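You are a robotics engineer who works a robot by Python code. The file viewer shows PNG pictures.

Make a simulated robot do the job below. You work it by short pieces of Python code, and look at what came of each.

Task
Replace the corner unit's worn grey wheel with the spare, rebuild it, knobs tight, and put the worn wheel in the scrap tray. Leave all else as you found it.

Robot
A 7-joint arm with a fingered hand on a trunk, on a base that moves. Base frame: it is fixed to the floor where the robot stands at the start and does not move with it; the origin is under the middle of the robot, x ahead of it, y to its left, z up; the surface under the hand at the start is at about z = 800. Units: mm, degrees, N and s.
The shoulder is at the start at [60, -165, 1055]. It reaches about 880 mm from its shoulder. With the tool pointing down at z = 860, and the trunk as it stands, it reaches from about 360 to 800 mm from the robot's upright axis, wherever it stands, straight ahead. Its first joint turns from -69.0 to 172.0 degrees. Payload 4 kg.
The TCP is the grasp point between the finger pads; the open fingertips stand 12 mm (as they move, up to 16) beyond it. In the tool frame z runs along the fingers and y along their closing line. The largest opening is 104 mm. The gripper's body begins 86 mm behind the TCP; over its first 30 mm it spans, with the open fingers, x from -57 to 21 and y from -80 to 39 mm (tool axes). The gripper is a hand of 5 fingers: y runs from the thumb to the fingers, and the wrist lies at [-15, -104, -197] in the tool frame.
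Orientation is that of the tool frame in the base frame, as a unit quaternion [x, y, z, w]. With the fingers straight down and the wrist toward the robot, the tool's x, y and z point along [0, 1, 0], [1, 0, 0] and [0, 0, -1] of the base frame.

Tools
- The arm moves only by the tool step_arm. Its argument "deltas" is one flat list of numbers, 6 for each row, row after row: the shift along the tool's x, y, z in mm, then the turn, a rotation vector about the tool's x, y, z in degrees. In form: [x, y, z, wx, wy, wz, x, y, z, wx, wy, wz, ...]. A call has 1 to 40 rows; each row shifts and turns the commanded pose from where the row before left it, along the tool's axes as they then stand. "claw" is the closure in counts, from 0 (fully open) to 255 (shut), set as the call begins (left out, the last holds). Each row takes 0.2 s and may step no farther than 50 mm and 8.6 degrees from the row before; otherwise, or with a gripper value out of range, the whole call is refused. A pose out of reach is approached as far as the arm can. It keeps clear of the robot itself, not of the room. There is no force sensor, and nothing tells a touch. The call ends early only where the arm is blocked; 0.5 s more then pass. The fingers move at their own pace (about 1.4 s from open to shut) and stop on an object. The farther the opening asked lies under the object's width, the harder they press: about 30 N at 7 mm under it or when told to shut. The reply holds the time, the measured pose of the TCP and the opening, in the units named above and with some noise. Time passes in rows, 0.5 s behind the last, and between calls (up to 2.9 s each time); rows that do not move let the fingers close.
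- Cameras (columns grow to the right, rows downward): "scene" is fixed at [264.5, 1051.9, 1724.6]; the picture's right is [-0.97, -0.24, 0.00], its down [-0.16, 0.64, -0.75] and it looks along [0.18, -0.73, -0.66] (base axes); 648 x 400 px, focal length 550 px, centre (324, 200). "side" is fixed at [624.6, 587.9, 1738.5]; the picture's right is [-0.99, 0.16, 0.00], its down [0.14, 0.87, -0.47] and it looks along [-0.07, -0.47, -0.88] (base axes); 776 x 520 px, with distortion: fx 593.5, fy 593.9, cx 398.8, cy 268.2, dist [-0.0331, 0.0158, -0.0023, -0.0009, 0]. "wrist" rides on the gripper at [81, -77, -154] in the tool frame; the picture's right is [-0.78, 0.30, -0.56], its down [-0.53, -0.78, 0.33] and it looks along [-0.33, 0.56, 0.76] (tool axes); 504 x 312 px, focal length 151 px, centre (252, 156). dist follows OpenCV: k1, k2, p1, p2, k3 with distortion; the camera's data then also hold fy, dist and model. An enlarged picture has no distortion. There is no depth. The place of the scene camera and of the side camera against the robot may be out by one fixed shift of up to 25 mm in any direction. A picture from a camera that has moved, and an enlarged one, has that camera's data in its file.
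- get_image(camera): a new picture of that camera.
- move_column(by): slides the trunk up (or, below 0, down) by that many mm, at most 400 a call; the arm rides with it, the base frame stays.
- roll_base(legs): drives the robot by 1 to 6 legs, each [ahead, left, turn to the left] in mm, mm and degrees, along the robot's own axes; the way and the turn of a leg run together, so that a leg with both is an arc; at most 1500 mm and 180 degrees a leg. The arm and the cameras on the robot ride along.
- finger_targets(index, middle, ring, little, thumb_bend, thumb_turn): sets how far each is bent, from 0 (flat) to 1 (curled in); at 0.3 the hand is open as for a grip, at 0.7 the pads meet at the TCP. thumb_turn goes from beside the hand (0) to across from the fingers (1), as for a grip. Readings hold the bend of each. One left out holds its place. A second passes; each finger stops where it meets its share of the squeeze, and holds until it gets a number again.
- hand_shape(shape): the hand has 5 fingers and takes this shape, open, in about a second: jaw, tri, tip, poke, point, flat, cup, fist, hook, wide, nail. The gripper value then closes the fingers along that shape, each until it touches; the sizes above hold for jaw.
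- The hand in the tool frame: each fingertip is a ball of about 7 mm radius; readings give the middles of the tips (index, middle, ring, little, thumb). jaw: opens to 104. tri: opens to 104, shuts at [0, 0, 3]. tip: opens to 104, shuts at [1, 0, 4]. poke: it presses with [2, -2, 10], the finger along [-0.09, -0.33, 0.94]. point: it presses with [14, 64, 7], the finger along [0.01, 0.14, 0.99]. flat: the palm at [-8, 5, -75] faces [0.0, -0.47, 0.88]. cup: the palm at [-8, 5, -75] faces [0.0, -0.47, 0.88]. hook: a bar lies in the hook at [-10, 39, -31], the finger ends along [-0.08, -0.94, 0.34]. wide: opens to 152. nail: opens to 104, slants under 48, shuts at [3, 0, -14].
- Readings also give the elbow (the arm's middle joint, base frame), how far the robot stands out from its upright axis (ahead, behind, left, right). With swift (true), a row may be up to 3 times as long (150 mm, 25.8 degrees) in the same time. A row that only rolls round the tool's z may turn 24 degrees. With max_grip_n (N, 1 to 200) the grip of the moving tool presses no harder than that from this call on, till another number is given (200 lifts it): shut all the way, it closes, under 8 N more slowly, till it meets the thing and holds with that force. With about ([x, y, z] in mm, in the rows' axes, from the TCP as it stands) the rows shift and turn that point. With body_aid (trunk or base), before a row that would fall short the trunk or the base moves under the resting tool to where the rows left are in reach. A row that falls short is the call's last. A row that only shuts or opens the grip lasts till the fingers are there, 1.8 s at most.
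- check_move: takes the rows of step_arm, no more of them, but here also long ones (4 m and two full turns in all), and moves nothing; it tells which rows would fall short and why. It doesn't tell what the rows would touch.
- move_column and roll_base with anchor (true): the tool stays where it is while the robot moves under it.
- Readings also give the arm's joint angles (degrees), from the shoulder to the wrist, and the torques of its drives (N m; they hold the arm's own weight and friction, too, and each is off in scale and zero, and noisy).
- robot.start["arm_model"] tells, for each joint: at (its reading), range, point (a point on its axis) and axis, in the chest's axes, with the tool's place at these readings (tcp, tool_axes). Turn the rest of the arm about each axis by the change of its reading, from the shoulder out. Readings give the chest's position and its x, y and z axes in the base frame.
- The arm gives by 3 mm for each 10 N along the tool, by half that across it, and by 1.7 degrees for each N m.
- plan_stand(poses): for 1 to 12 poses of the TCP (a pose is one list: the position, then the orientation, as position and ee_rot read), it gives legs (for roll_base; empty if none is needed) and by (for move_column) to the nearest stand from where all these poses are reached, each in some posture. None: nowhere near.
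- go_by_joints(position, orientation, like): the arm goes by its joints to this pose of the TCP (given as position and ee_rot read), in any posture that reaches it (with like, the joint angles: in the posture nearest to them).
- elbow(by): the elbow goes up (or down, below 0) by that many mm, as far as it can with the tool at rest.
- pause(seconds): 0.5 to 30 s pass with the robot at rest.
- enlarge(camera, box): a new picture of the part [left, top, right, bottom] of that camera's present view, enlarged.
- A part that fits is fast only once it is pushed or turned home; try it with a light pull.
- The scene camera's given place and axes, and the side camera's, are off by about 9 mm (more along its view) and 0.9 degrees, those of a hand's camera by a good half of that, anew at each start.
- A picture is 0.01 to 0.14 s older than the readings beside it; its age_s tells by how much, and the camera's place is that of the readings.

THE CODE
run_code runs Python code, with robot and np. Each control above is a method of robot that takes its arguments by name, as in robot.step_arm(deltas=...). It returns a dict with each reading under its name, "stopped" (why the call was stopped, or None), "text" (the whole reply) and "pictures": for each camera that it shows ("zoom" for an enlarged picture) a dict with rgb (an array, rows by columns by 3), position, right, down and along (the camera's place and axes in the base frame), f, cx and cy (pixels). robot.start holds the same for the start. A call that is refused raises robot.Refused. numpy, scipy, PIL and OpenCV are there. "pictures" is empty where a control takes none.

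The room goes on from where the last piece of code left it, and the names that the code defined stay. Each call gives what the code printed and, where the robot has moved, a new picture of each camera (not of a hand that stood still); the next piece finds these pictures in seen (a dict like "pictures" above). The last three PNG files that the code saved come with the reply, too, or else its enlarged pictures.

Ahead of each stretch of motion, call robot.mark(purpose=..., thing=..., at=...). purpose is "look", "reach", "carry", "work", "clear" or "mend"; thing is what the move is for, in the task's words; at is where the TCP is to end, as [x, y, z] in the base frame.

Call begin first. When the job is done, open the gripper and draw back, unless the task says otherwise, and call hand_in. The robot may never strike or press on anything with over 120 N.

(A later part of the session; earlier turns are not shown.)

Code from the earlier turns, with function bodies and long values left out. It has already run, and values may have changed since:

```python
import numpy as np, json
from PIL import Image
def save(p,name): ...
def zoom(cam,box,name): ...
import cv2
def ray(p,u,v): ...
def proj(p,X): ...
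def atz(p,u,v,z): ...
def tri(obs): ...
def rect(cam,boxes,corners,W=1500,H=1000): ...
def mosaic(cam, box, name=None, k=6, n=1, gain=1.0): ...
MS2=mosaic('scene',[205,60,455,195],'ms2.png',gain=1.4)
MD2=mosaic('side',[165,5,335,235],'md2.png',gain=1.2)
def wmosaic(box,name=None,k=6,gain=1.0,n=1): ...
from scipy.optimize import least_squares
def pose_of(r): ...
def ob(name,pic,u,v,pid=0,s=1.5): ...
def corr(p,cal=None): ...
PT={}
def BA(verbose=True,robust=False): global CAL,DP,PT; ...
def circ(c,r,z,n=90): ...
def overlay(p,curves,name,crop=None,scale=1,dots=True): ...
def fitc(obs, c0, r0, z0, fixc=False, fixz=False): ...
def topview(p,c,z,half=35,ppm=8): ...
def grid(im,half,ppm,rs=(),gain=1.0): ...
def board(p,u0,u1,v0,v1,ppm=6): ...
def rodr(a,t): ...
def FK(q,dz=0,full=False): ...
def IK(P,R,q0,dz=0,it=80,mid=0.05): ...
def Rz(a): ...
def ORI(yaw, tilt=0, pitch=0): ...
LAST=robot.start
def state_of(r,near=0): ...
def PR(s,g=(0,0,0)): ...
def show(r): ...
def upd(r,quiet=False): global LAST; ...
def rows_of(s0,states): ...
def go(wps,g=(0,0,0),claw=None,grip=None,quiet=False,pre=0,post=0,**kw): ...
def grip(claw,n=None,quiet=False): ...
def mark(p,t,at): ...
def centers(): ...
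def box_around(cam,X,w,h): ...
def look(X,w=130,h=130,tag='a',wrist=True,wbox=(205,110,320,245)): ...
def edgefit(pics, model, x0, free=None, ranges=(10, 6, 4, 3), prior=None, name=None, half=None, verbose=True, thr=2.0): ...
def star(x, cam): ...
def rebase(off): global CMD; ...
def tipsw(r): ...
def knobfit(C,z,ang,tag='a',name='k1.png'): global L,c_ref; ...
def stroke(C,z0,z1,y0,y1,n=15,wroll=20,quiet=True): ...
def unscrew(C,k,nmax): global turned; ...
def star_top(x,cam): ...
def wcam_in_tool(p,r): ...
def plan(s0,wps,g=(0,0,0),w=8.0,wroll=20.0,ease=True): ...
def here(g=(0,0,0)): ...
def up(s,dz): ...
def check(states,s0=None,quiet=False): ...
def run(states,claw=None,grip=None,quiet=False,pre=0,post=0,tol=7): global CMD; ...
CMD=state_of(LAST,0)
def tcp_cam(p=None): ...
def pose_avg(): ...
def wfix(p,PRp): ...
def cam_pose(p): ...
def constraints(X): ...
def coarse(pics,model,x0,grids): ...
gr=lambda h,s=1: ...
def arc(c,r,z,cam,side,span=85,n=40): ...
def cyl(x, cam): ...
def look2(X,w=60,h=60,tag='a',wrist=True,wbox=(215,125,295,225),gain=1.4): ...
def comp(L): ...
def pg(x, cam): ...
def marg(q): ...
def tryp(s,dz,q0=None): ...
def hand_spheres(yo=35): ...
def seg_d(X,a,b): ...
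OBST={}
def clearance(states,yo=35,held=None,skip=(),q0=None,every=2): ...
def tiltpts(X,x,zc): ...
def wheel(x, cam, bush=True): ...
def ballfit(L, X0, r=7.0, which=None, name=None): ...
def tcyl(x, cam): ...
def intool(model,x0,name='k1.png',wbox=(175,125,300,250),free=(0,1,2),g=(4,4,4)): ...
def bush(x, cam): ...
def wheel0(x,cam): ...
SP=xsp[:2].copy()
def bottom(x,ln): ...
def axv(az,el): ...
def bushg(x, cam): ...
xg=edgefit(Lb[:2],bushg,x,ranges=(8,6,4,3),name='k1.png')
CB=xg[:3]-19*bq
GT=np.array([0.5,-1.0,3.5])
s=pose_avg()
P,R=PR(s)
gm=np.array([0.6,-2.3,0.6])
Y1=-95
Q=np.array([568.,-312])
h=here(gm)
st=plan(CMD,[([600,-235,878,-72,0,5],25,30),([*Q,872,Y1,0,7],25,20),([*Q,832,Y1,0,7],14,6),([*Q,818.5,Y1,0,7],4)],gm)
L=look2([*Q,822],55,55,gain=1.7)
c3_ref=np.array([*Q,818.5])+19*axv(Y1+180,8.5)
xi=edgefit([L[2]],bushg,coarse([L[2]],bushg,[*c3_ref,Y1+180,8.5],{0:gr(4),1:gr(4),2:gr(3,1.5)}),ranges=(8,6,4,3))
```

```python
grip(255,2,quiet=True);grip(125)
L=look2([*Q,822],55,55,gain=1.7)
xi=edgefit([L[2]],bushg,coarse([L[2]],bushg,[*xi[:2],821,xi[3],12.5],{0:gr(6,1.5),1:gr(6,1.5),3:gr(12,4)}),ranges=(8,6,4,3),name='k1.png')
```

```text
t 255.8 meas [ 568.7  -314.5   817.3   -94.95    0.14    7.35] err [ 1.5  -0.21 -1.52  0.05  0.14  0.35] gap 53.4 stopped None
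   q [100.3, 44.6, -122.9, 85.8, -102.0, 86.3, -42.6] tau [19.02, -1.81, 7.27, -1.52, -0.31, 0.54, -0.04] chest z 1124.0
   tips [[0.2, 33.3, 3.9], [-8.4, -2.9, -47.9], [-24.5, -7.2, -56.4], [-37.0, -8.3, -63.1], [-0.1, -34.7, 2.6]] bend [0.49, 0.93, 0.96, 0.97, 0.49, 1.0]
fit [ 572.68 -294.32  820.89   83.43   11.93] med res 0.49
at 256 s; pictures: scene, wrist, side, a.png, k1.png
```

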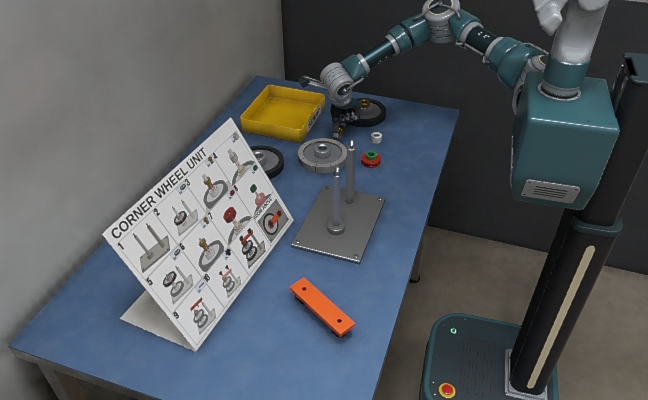

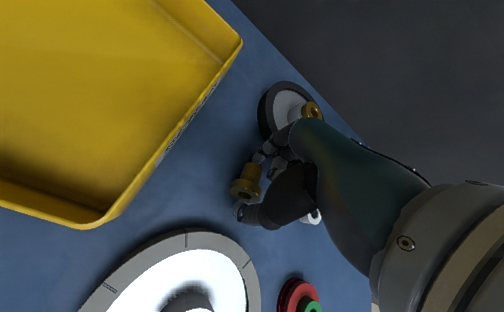

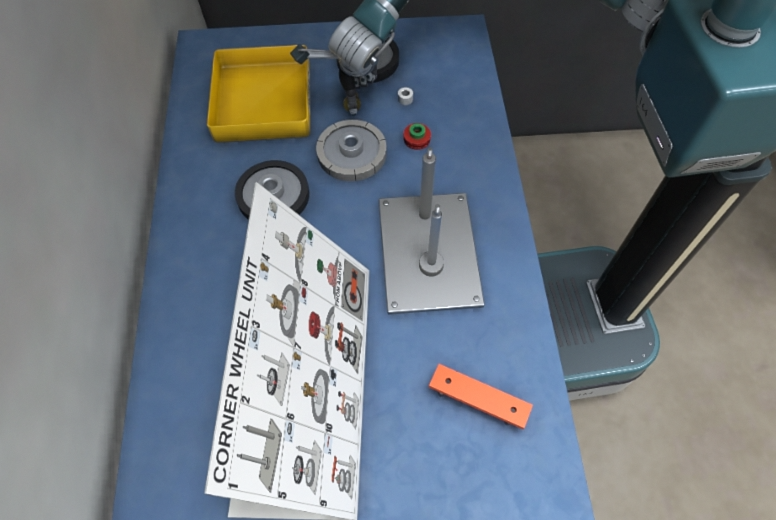

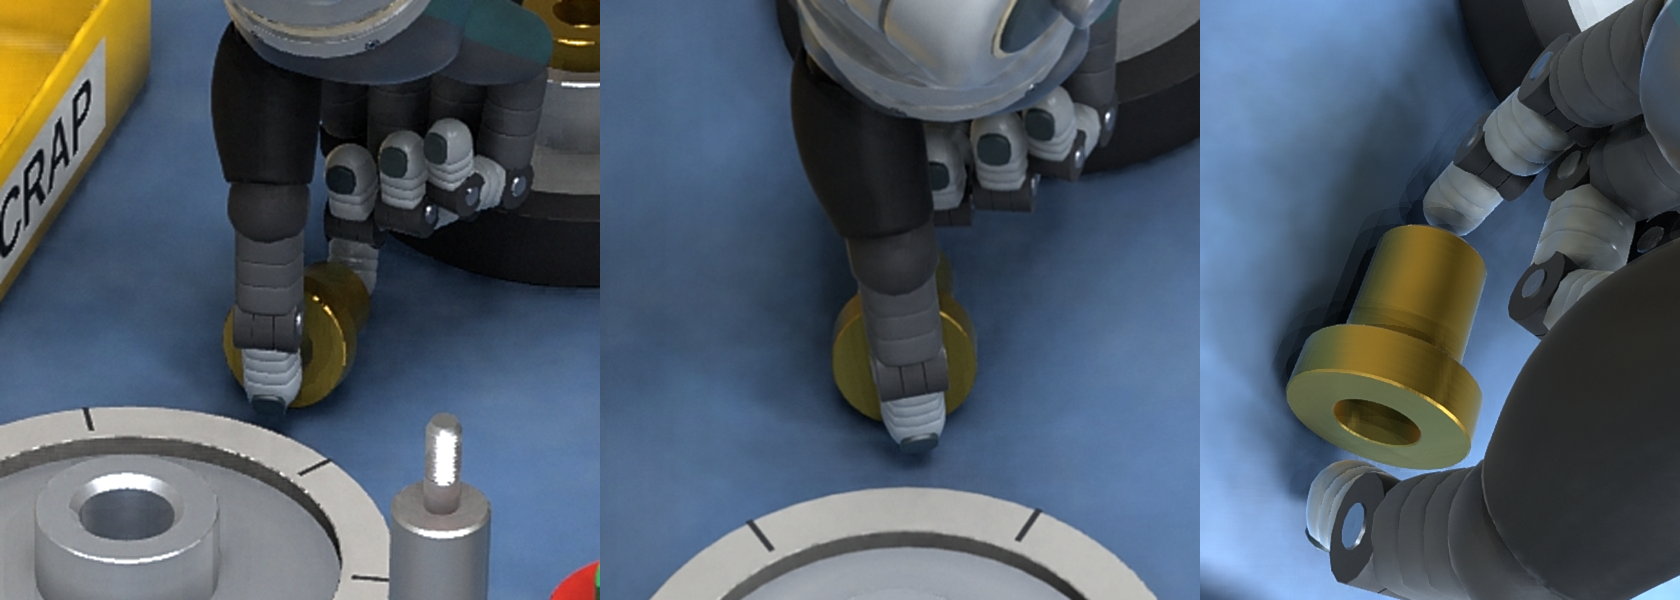

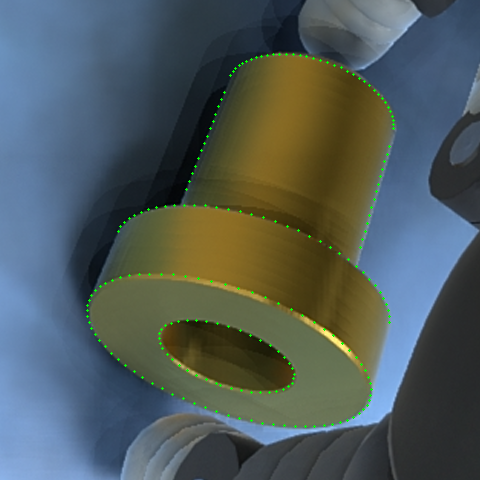

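```python
xq=xi.copy();bq=axv(*xq[3:5]);TG=xq[:3]-6*bq;Y2=xq[3]-90;T2=-27
GT=np.array([0.1,-0.8,3.3]);h=here(GT)
zt=ORI(Y2,T2)[:,2]
st=plan(CMD,[(up(h,48),14,14),([*(TG-zt*50)+[0,0,4],Y2-12,T2+4,0],20,12),([*(TG-zt*17),Y2,T2,0],10)],GT);print(clearance(st,35,skip=('table',)))
OBST['bush']=(571,-305,20,839);print(clearance(st[:-3],35,skip=('table',))[0].get('bush'));del OBST['bush']
mark('mend','brass bush',TG);run(st,claw=118);print(tcp_cam()-CMD,LAST['elbow'])
L=look2([*TG[:2],830],55,55,gain=1.7)
c3_ref=xq[:3];s=pose_avg()
xi=edgefit([L[2]],bushg,coarse([L[2]],bushg,xq,{0:gr(6,1.5),1:gr(6,1.5),2:gr(3,1.5)}),ranges=(8,6,4,3),name='k1.png')
P,R=PR(s);print('target in tool',R.T@(xi[:3]-6*axv(*xi[3:5])-P),'axis in tool',R.T@axv(*xi[3:5]))
```

```text
({'upper': (6.9, 0, 25), 'upperhub': (46.8, 0, 26), 'spacer': (59.5, 0, 17), 'worn': (20.2, 0, 13), 'wornhub': (57.9, 0, 13)}, 20)
(-1.3, 1, 14)
t 260.0 meas [ 574.8  -292.5   836.2    -6.92  -26.87    0.02] err [ 0.95 -1.32 -1.58 -0.35  0.13  0.02] gap 55.7 stopped None
   q [103.1, 50.2, -125.9, 105.4, -136.5, 71.3, -110.3] tau [17.33, -2.26, 7.79, -1.25, -0.72, 0.35, -0.01] chest z 1124.3
   tips [[-0.3, 34.6, 3.7], [-8.4, -2.9, -47.9], [-24.5, -7.2, -56.4], [-35.4, -8.6, -62.2], [-0.5, -36.0, 2.8]] bend [0.48, 0.93, 0.95, 0.96, 0.49, 1.0]
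[ 0.43 -2.86 -2.44 -0.43  0.18 -0.1 ] [288.8, -414.4, 1164.6]
fit [ 572.05 -294.46  819.87   82.94   11.97] med res 0.44
target in tool [ 1.18 -2.36 18.62] axis in tool [ 0.78  0.   -0.63]
at 260 s; pictures: scene, wrist, side, a.png, k1.png
```

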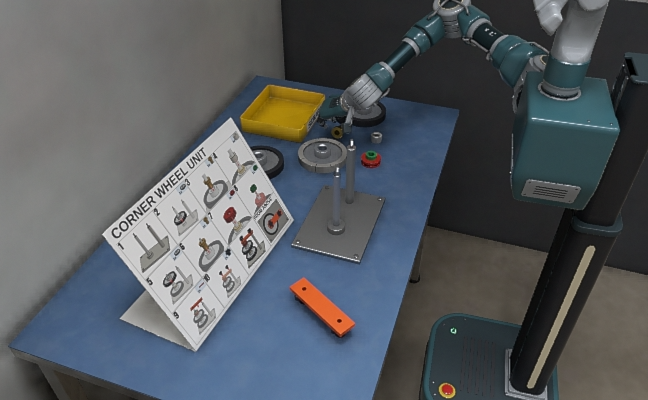

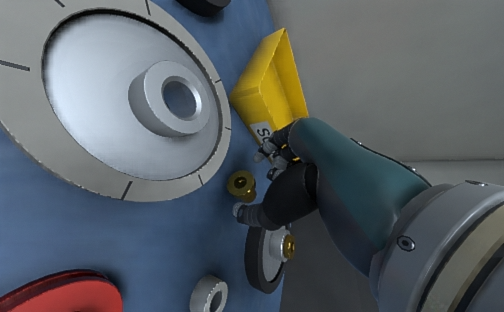

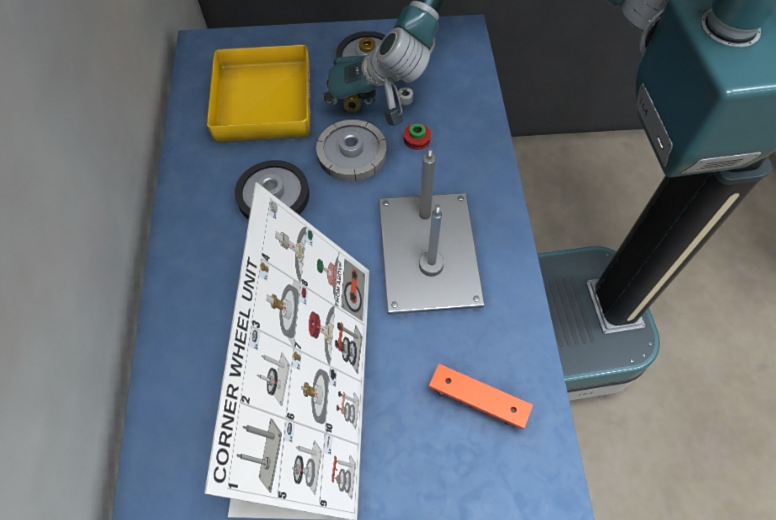

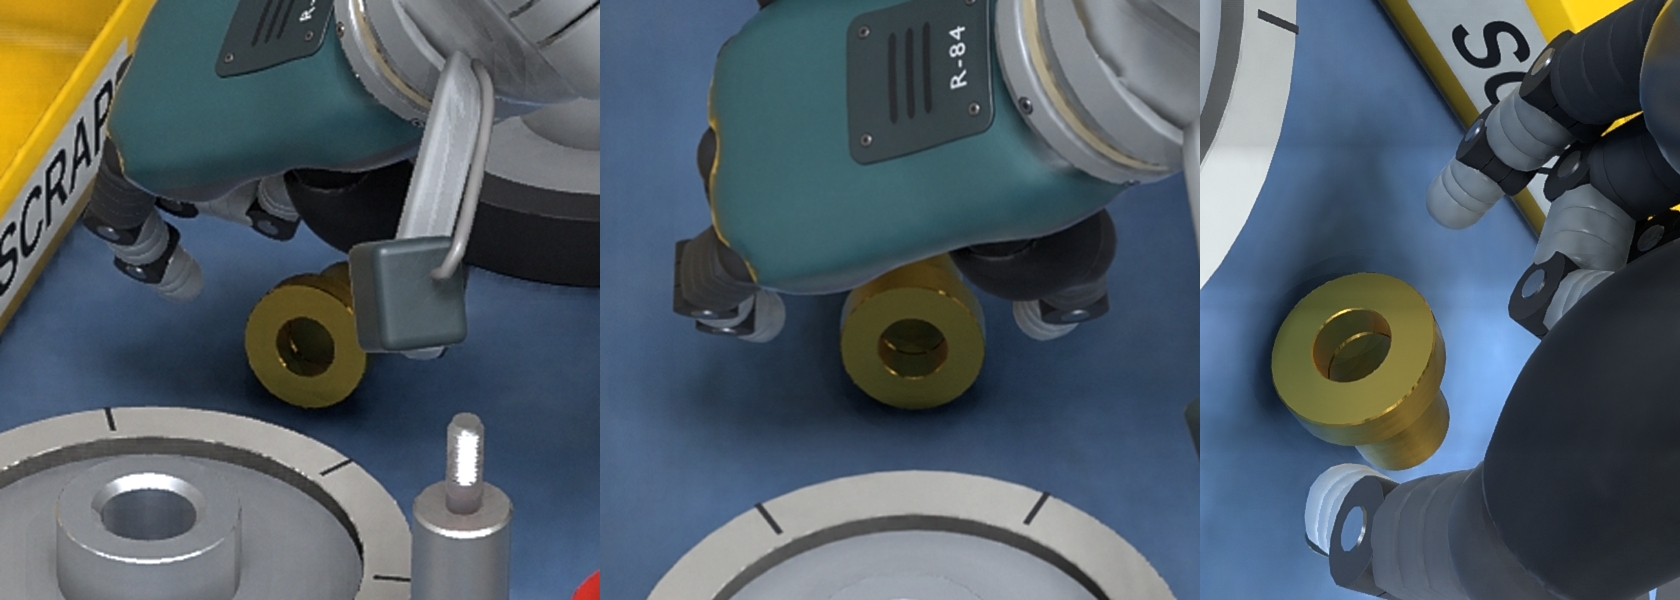

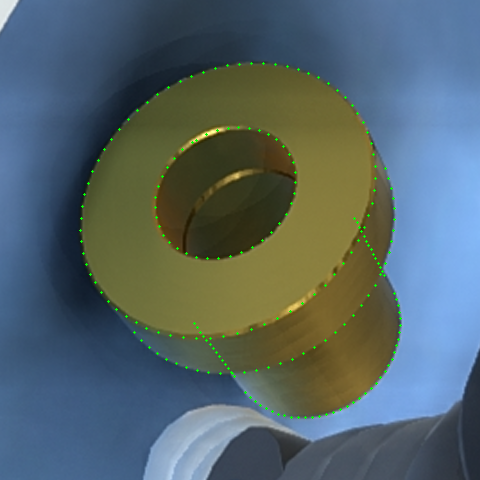

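```python
cf=comp(L);a=tri([cf(182,275),cf(760,317)]);xs2=edgefit(L[:2],bushg,xi,free=[0,1,2],ranges=(10,6,4,3))
ft=np.array(LAST['fingertips']);Pst=a[0]-R@ft[0];print('by stereo',R.T@(xs2[:3]-6.5*axv(*xi[3:5])-Pst))
tt=R.T@(xi[:3]-6.5*axv(*xi[3:5])-P);print('by wrist',tt)
```

```text
fit [ 570.71 -293.03  821.91   82.94   11.97] med res 0.49
by stereo [-1.21 -0.94 23.52]
by wrist [ 0.79 -2.36 18.93]
at 260 s; pictures: none, as the robot has not moved
```

```python
def hand_by_screws(L,marks,R):
    cf=comp(L);obs=[(n,cf(*uv)) for n,uv in marks]
    f=lambda P:np.concatenate([proj(q,P+R@PT['T:'+n])[0]-[u,v] for n,(q,u,v) in obs])
    s=least_squares(f,np.array(LAST['position'],float));return s.x,s.fun
Ps,res=hand_by_screws(L,[('s1',(228,58)),('s4',(281,36)),('w1',(341,31)),('s1',(866,140)),('s2',(864,32)),('s4',(974,108)),('w1',(1025,105))],R)
print(Ps,res,P);print('by stereo',R.T@(xs2[:3]-6.5*axv(*xi[3:5])-Ps))
```

```text
[ 573.91 -288.2   840.29] [-2.03 -2.12 14.09 -1.7  -3.87 -2.92 -1.51  1.09 -1.63  1.08  0.27  1.44 -1.3   2.05] [ 574.54 -293.27  835.77]
by stereo [-1.38 -2.62 22.81]
at 260 s; pictures: none, as the robot has not moved
```

```python
Lh=look2(P+R@[-5,-30,-120],55,55,wrist=False,tag='b',gain=1.7)
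im=np.array(Image.open('b.png'));H=Lh[0]['H'];off=0
for p in Lh:
    sc=H/p['rgb'].shape[0]
    for n in('s1','s2','s3','s4','w0','w1','w2'):
        uv=proj(corr(p),P+R@PT['T:'+n])[0]*sc+[off,0];cv2.putText(im,n,(int(uv[0])+4,int(uv[1])-4),0,.45,(0,255,0),1);cv2.circle(im,tuple(int(round(v)) for v in uv),1,(0,255,0),-1)
    off+=int(p['rgb'].shape[1]*sc)
Image.fromarray(im).save('b.png')
```

```text
at 260 s; pictures: b.png
```

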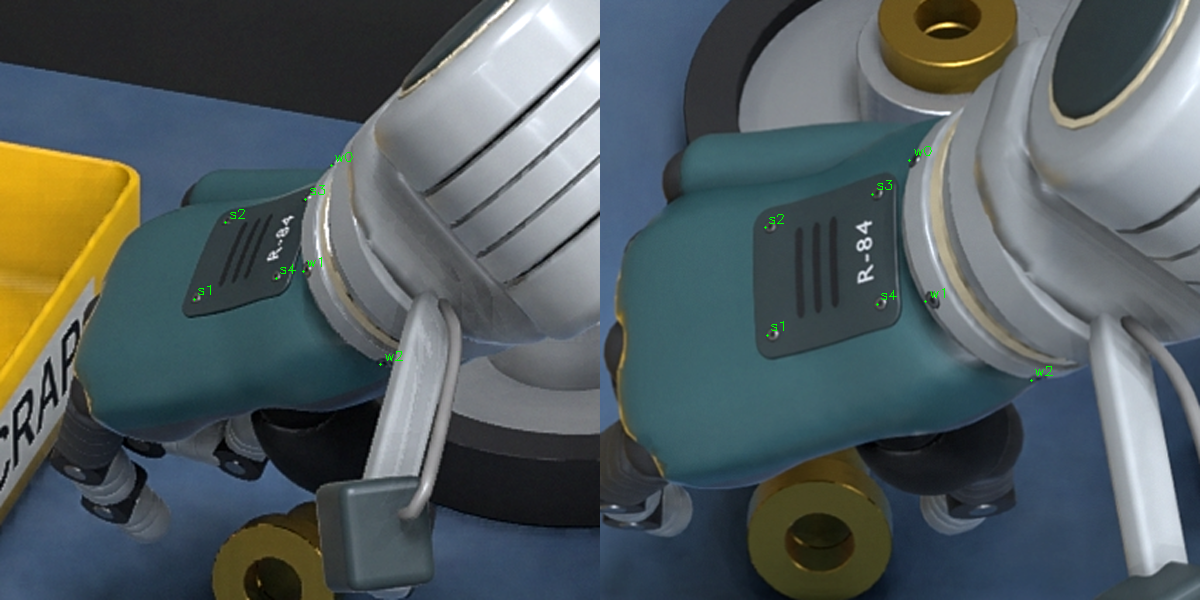

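```python
Ps,res=hand_by_screws(Lh,[('s1',(195,297)),('s2',(228,218)),('s4',(278,274)),('s3',(308,196)),('w1',(307,269)),('s1',(772,334)),('s2',(770,226)),('s3',(877,192)),('s4',(881,302)),('w1',(932,299))],R)
print(Ps,res,P);ts=R.T@(xs2[:3]-6.5*axv(*xi[3:5])-Ps);print('by stereo',ts,'by wrist',tt)
```

```text
[ 573.51 -291.31  837.98] [ 0.63 -0.48 -0.17  0.65  0.18  0.53  0.04 -0.04 -0.75 -0.66 -0.04 -0.41 -0.16 -0.18  0.37  0.01  0.78 -0.01 -0.89  0.57] [ 574.54 -293.27  835.77]
by stereo [ 0.37 -2.6  19.33] by wrist [ 0.79 -2.36 18.93]
at 260 s; pictures: none, as the robot has not moved
```

```python
def tool_shift(d): return CMD+np.array([*(ORI(*CMD[3:])@np.array(d,float)),0,0,0])
go([(tool_shift([0.5,-1.2,15.7]),6)],quiet=True)
grip(255,12)
L=look2([*TG[:2],825],55,55,gain=1.7)
def bush_in_tool(x0,name='k1.png',g=2):
    global c3_ref
    c3_ref=np.array(x0[:3]);s=pose_avg();p=L[2]
    x=edgefit([p],bushg,coarse([p],bushg,x0,{0:gr(g),1:gr(g),2:gr(g),4:gr(8,4)}),ranges=(8,6,4,3),name=name)
    P,R=PR(s);o=R.T@(x[:3]-P);b=R.T@axv(*x[3:5]);ft=np.array(LAST['fingertips'])
    print('face in tool',o,'axis',b,'tips behind face',((o-ft[[0,4]])@b),'off axis',np.cross(ft[[0,4]]-o,b)@[0,0,1]/np.hypot(b[0],b[1])*0+(ft[[0,4]]-o)@np.cross(b,[0,1,0]))
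    return x,o,b
xi,ot,bt=bush_in_tool(xi)
```

```text
t 263.3 meas [ 573.   -298.    821.7    -6.93  -26.79   -0.07] err [ 1.11 -0.32 -1.86 -0.37  0.21 -0.07] gap 30.6 stopped None
   q [101.5, 50.4, -126.5, 104.9, -138.2, 70.1, -109.2] tau [17.44, -1.69, 8.22, -0.83, -0.68, 0.48, -0.08] chest z 1124.2
   tips [[-0.3, 21.9, 4.6], [-8.8, -2.9, -52.9], [-23.9, -6.9, -59.9], [-36.2, -8.7, -66.1], [0.4, -23.3, 3.2]] bend [0.58, 0.97, 0.98, 1.0, 0.58, 1.0]
fit [ 573.54 -294.23  819.04   82.74   11.65] med res 0.36
face in tool [4.05 0.26 0.85] axis [ 0.78  0.01 -0.62] tips behind face [5.61 4.46] off axis [ 0.23 -0.43]
at 263 s; pictures: scene, wrist, side, a.png, k1.png
```

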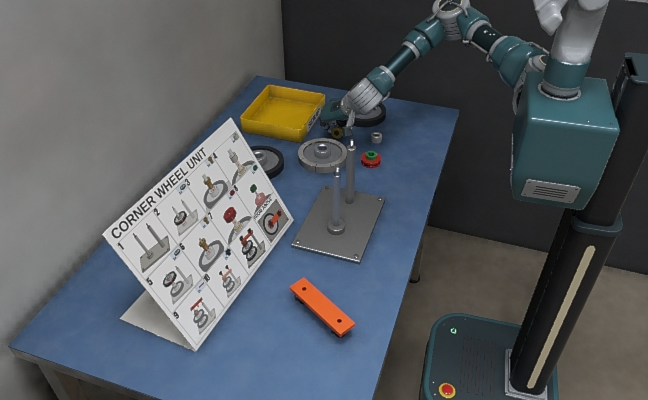

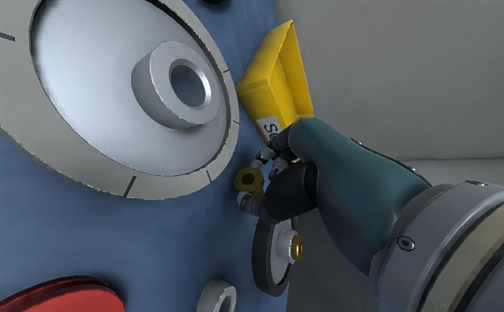

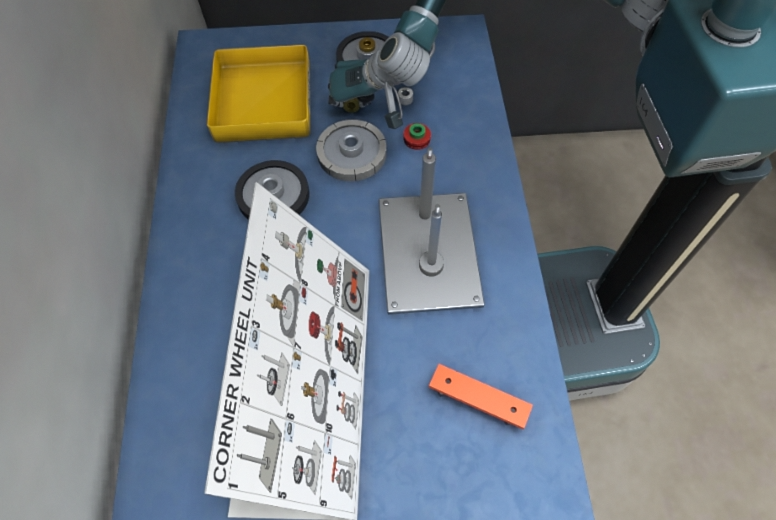

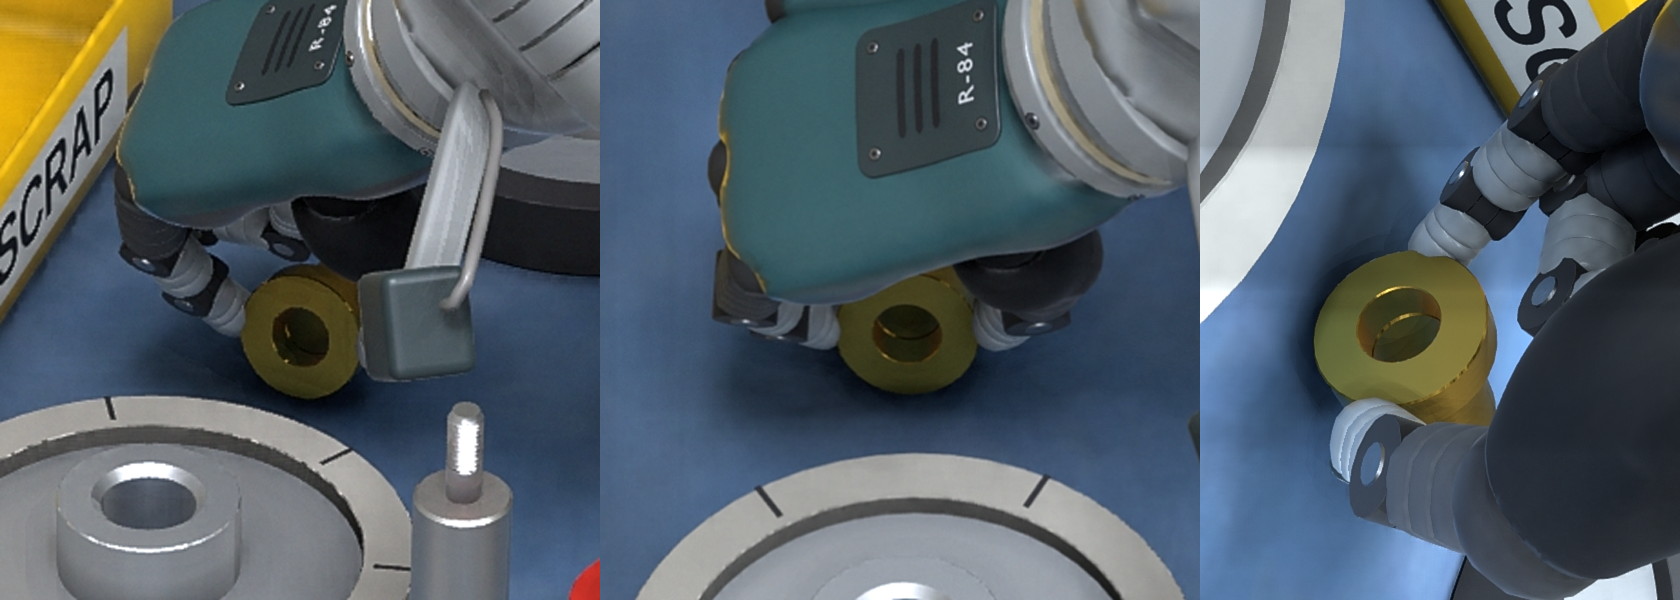

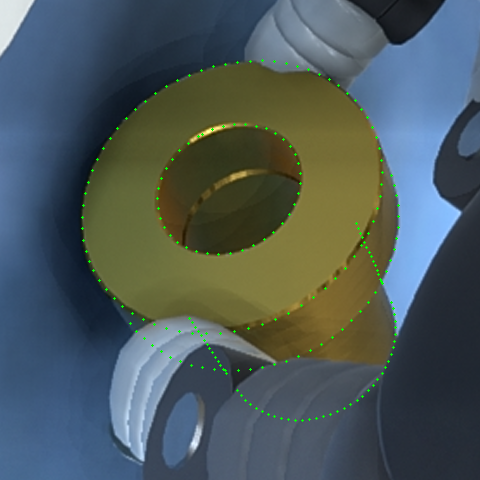

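```python
GT=np.array([0,-0.5,3.9]);h=here(GT)
st=plan(CMD,[(up(h,14)+[0,2,0,0,4,0],5,6),([h[0]+3,h[1]+10,850,Y2,12,0],8)],GT,w=6);print(clearance(st,22,skip=('table',)))
run(st)
L=look2([*here(GT)[:2],840],55,55,gain=1.7)
def bush_guess(o,b):
    P,R=PR(pose_avg());bw=R@b;return np.array([*(P+R@o),np.degrees(np.arctan2(bw[1],bw[0])),np.degrees(np.arcsin(bw[2]))])
xi,ot,bt=bush_in_tool(bush_guess(ot,bt))
```

```text
({'worn': (30.2, 0, 21)}, 24)
t 265.8 meas [ 574.9  -290.2   851.7    -6.68   12.12   -0.02] err [ 0.3   0.04 -2.11 -0.11  0.12 -0.02] gap 30.0 stopped None
   q [101.6, 69.4, -118.4, 103.0, -114.1, 38.3, -122.2] tau [14.34, -2.93, 9.8, -0.88, -0.21, -0.71, -0.14] chest z 1124.5
   tips [[-0.3, 21.9, 4.6], [-8.4, -2.4, -59.0], [-25.2, -4.3, -66.1], [-36.7, -6.5, -69.9], [0.4, -23.3, 3.2]] bend [0.58, 1.0, 1.0, 1.0, 0.58, 1.0]
fit [ 575.06 -285.88  852.3    86.17   50.77] med res 0.78
face in tool [ 3.95 -0.11  0.58] axis [ 0.78 -0.03 -0.62] tips behind face [6.54 3.66] off axis [ 0.48 -0.17]
at 266 s; pictures: scene, wrist, side, a.png, k1.png
```

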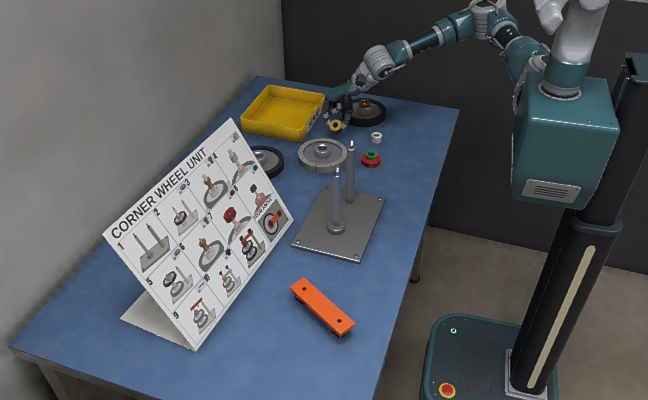

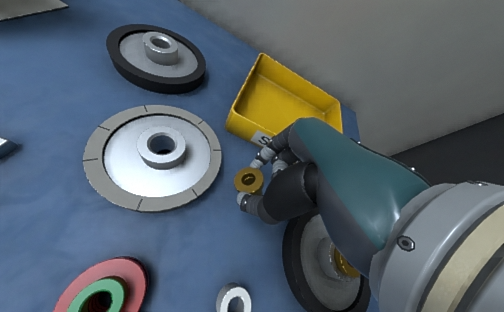

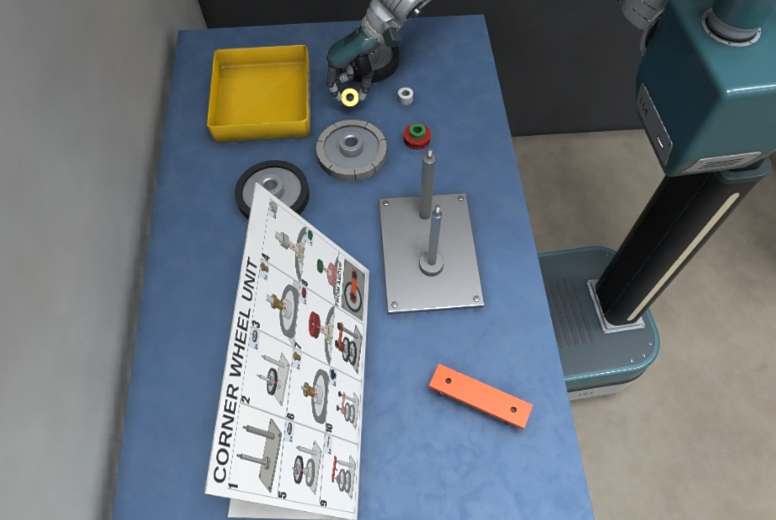

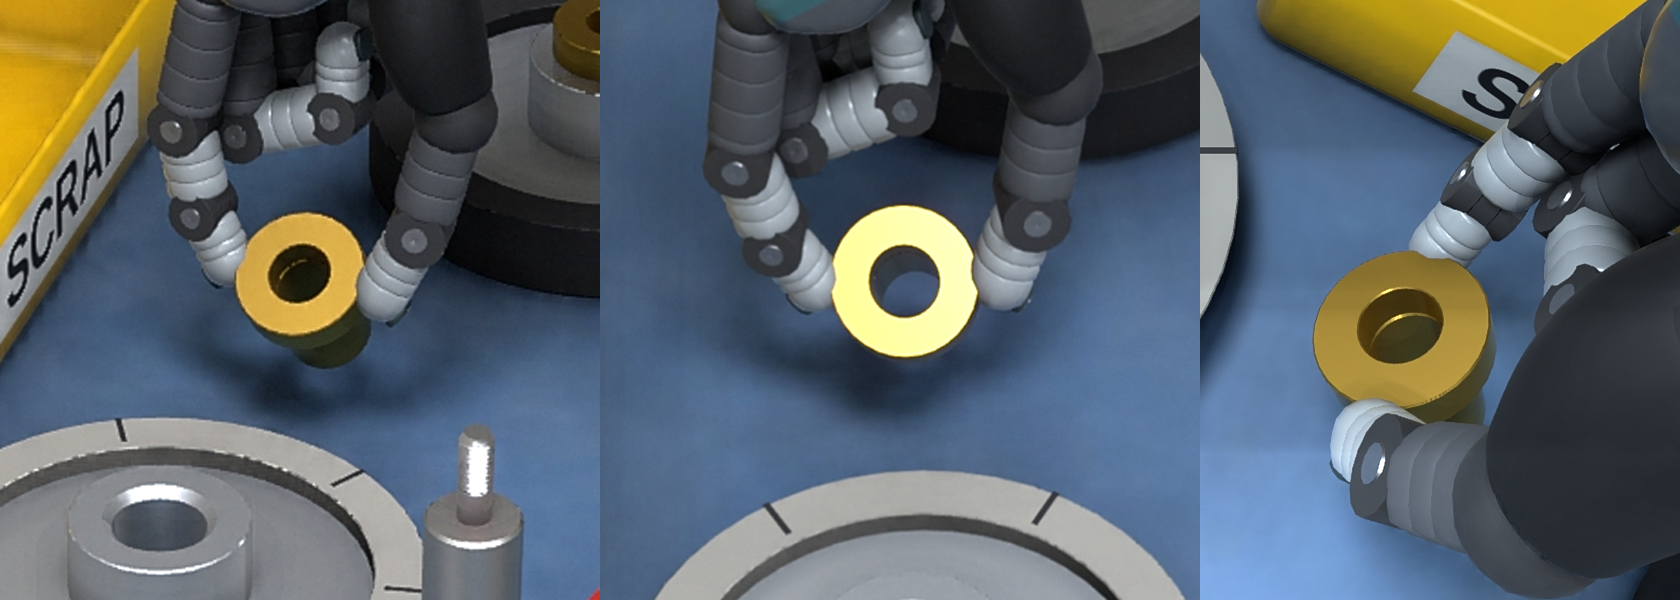

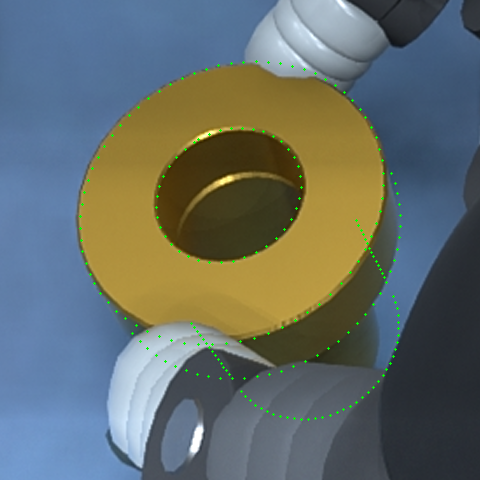

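```python
c3_ref=xi[:3]
x=coarse(L,bushg,xi,{0:gr(1),1:gr(1),2:gr(1),3:gr(10,5),4:gr(12,3)});x=edgefit(L,bushg,x,ranges=(8,6,4,3),name='k1.png')
x2=edgefit(L[:2],bushg,x,ranges=(6,4,3));x3=edgefit(L[2:],bushg,x,ranges=(6,4,3),name='k2.png')
P,R=PR(pose_avg());ot=R.T@(x3[:3]-P);bt=R.T@axv(*x3[3:5]);print(ot,bt,(ot-np.array(LAST['fingertips'])[[0,4]])@bt)
```

```text
fit [ 574.59 -285.66  853.12   79.92   54.75] med res 0.6
fit [ 573.65 -284.27  854.05   82.27   55.11] med res 0.37
fit [ 575.15 -285.98  852.28   81.33   54.6 ] med res 0.43
[ 3.86 -0.01  0.58] [ 0.74  0.02 -0.68] [5.35 4.77]
at 266 s; pictures: k1.png, k2.png
```

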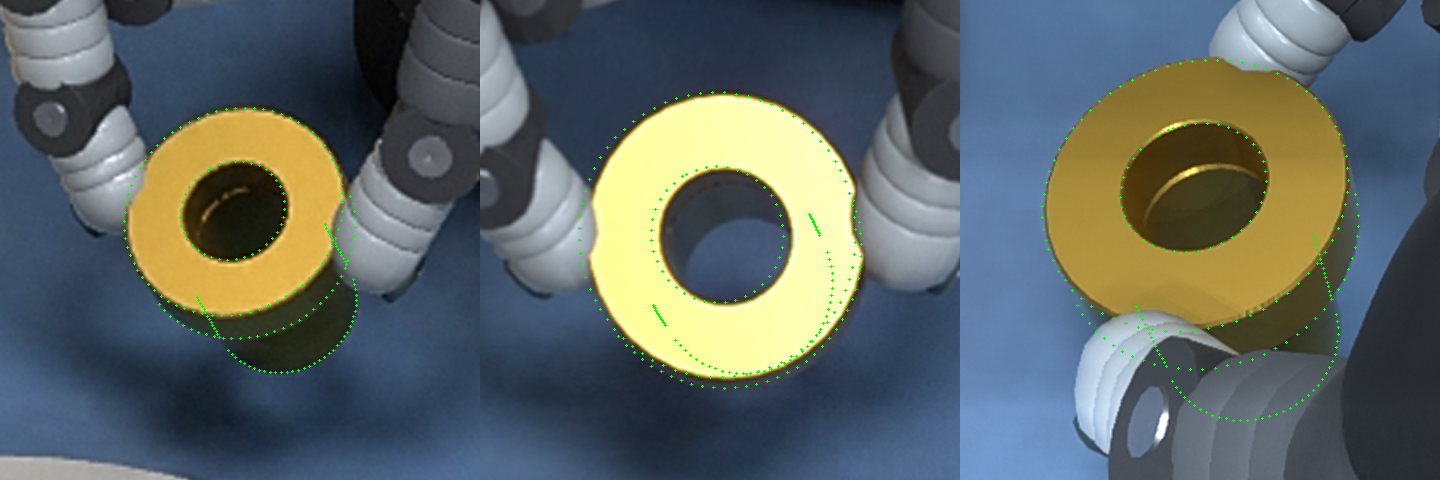

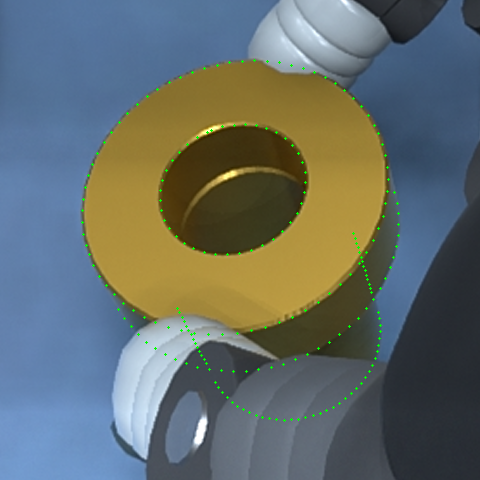

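```python
tc=[tri([(corr(MS2),*a),(corr(MD2),*b)])[0] for a,b in(((383,150),(298,271)),((716,206),(845,243)),((577,416),(847,692)),((212,346),(254,724)))];print(tc)
for i in range(4):
    for j,t in enumerate(np.linspace(0,1,9)[:-1]):
        p=tc[i]*(1-t)+tc[(i+1)%4]*t;OBST['tray%d_%d'%(i,j)]=(p[0],p[1],6,854)
def clr(st,yo,skip=('table',)):
    c,m=clearance(st,yo,skip=skip);t=[v for k,v in c.items() if k.startswith('tray')]
    c={k:v for k,v in c.items() if not k.startswith('tray')}
    if t: c['tray']=min(t)
    print(c,'joint margin',m);return c
rebase([-0.8,0.8,-0.5]);Y3=-20;T3=46
st=plan(CMD,[([600,-262,898,-10,26,0],16,25),([*SP+[-15,-17],898,Y3,T3,0],26,14),([*SP,882,Y3,T3,0],9)],GT,w=6);clr(st,22)
mark('carry','brass bush',[*SP,850]);run(st);print(tcp_cam()-CMD)
L=look2([*SP,865],55,60,wbox=(205,130,290,225),gain=1.7);c_ref=SP
x=coarse(L[:2],bush,[*SP,887,0,0,37.5],{0:gr(4),1:gr(4),2:gr(3,1.5),3:gr(4,4)})
xb=edgefit(L[:2],bush,x,free=[0,1,2,3,4],ranges=(8,6,4,3),name='k1.png');print(bottom(xb,37.5),SP)
```

```text
[array([ 844.64, -466.41,  849.9 ]), array([ 650.2 , -444.52,  856.09]), array([ 665.83, -239.39,  851.05]), array([ 859.96, -253.43,  851.33])]
{'worn': (39.7, 1, 20), 'wornhub': (57.3, 5, 14), 'spare': (42.5, 15, 24), 'tray': (35.8, 5, 24)} joint margin 38
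t 269.8 meas [ 748.4  -106.    884.1   -19.78   46.     -0.1 ] err [ 1.6  -2.46 -0.61  0.22 -0.   -0.1 ] gap 29.4 stopped None
   q [88.2, 39.9, -106.9, 75.1, -117.1, 18.8, -85.0] tau [21.54, 0.62, 9.66, -0.81, -0.17, -0.86, -0.05] chest z 1123.9
   tips [[-0.3, 21.9, 4.6], [-8.4, -2.4, -59.0], [-25.2, -4.3, -66.1], [-36.7, -6.5, -69.9], [-1.1, -23.0, 3.4]] bend [0.58, 1.0, 1.0, 1.0, 0.59, 1.0]
[-0.1  -0.81  0.59  0.13 -0.09 -0.01]
fit [ 747.13 -100.39  888.36   -5.25    1.85   37.5 ] med res 0.49
[ 745.92 -103.82  851.04] [ 747.29 -100.73]
at 270 s; pictures: scene, wrist, side, a.png, k1.png
```

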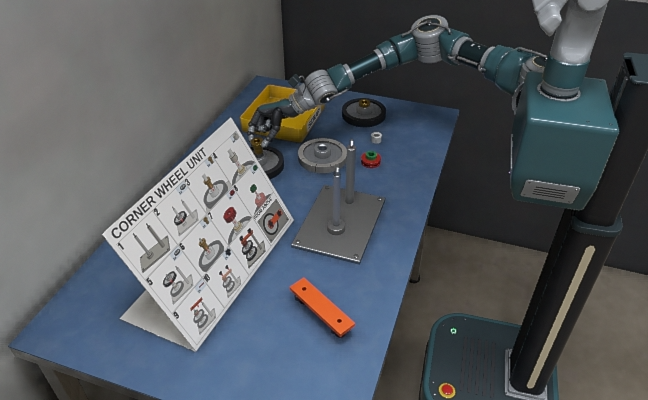

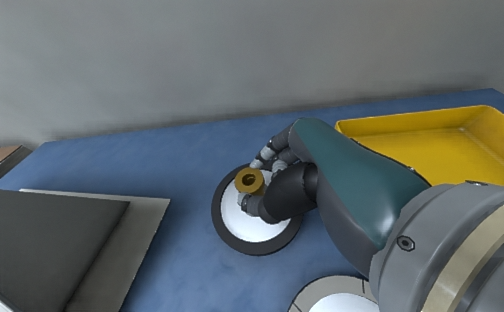

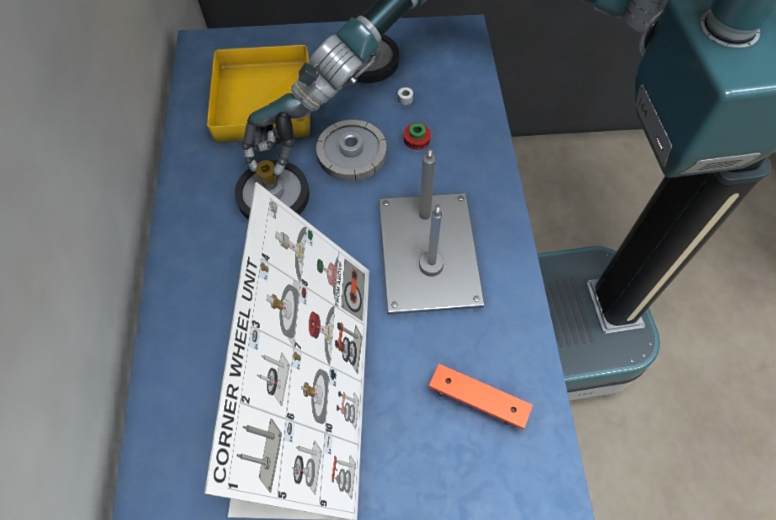

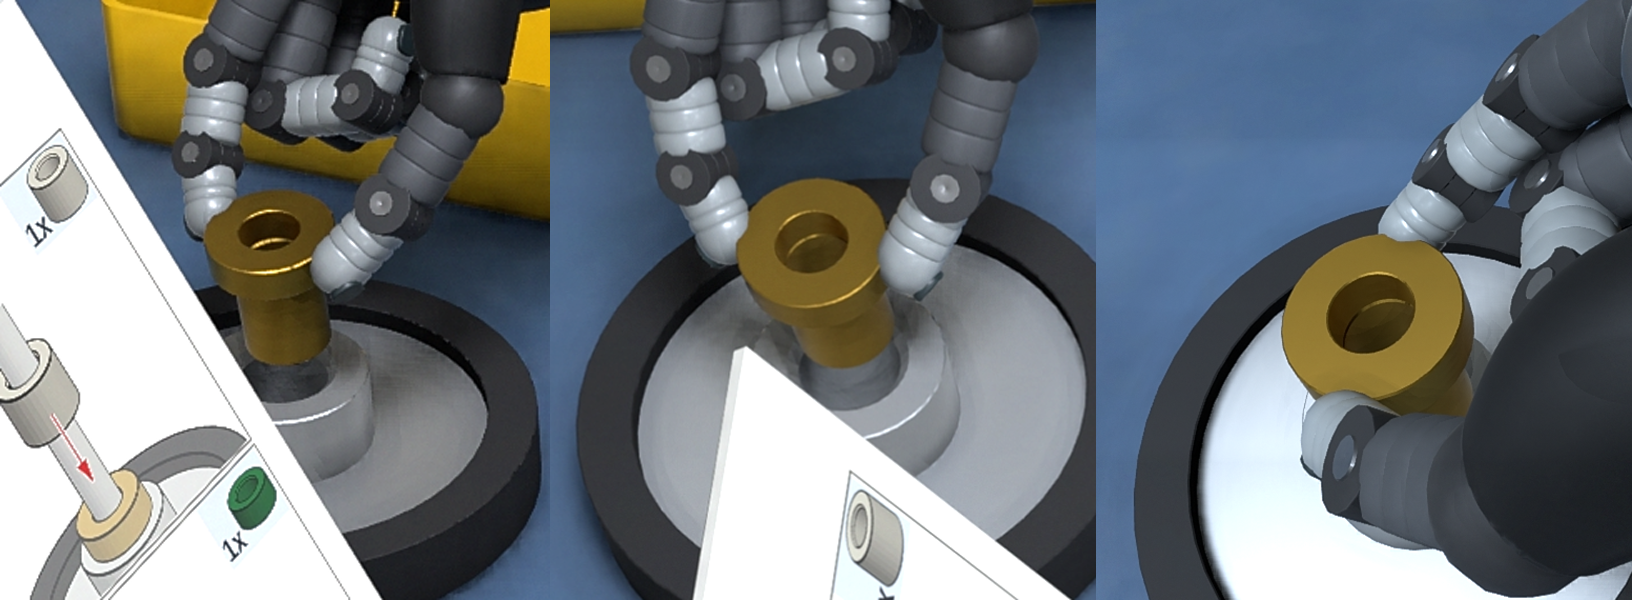

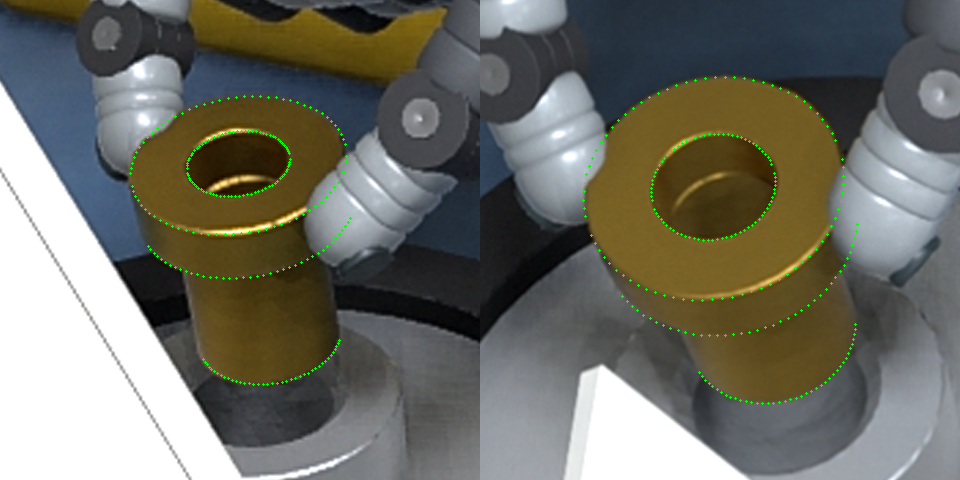

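```python
h=here(GT);t=h+[0.3,0.1,0,0,5.3,0]
st=plan(CMD,[(up(t,-4),3,1.5),(up(t,-33),5)],GT,w=3);clr(st,22);run(st)
L=look2([*SP,855],55,60,wbox=(205,130,290,225),gain=1.7);c_ref=SP
xb=edgefit(L[:2],lambda x,c:bush(x,c)[:5],coarse(L[:2],lambda x,c:bush(x,c)[:5],[*SP,855,0,0,37.5],{0:gr(3),1:gr(3),2:gr(4,2)}),free=[0,1,2,3,4],ranges=(8,6,4,3))
```

```text
{'worn': (54.1, 9, 7), 'wornhub': (59.6, 9, 3), 'spare': (8.9, 9, 24), 'tray': (34.2, 9, 7)} joint margin 45
t 272.1 meas [ 749.   -105.8   851.9   -20.11   51.56   -0.15] err [ 1.98 -2.14  0.46 -0.11  0.26 -0.15] gap 30.0 stopped None
   q [79.9, 40.0, -101.4, 72.0, -123.7, 12.2, -81.0] tau [21.86, 1.13, 8.6, -1.0, -0.05, -0.84, -0.18] chest z 1123.9
   tips [[0.3, 21.9, 3.5], [-8.4, -2.4, -59.0], [-25.2, -4.3, -66.1], [-36.7, -6.5, -69.9], [-0.4, -22.7, 2.8]] bend [0.59, 1.0, 1.0, 1.0, 0.58, 1.0]
fit [ 748.02 -101.25  855.43    1.62    1.26   37.5 ] med res 0.48
at 272 s; pictures: scene, wrist, side, a.png
```

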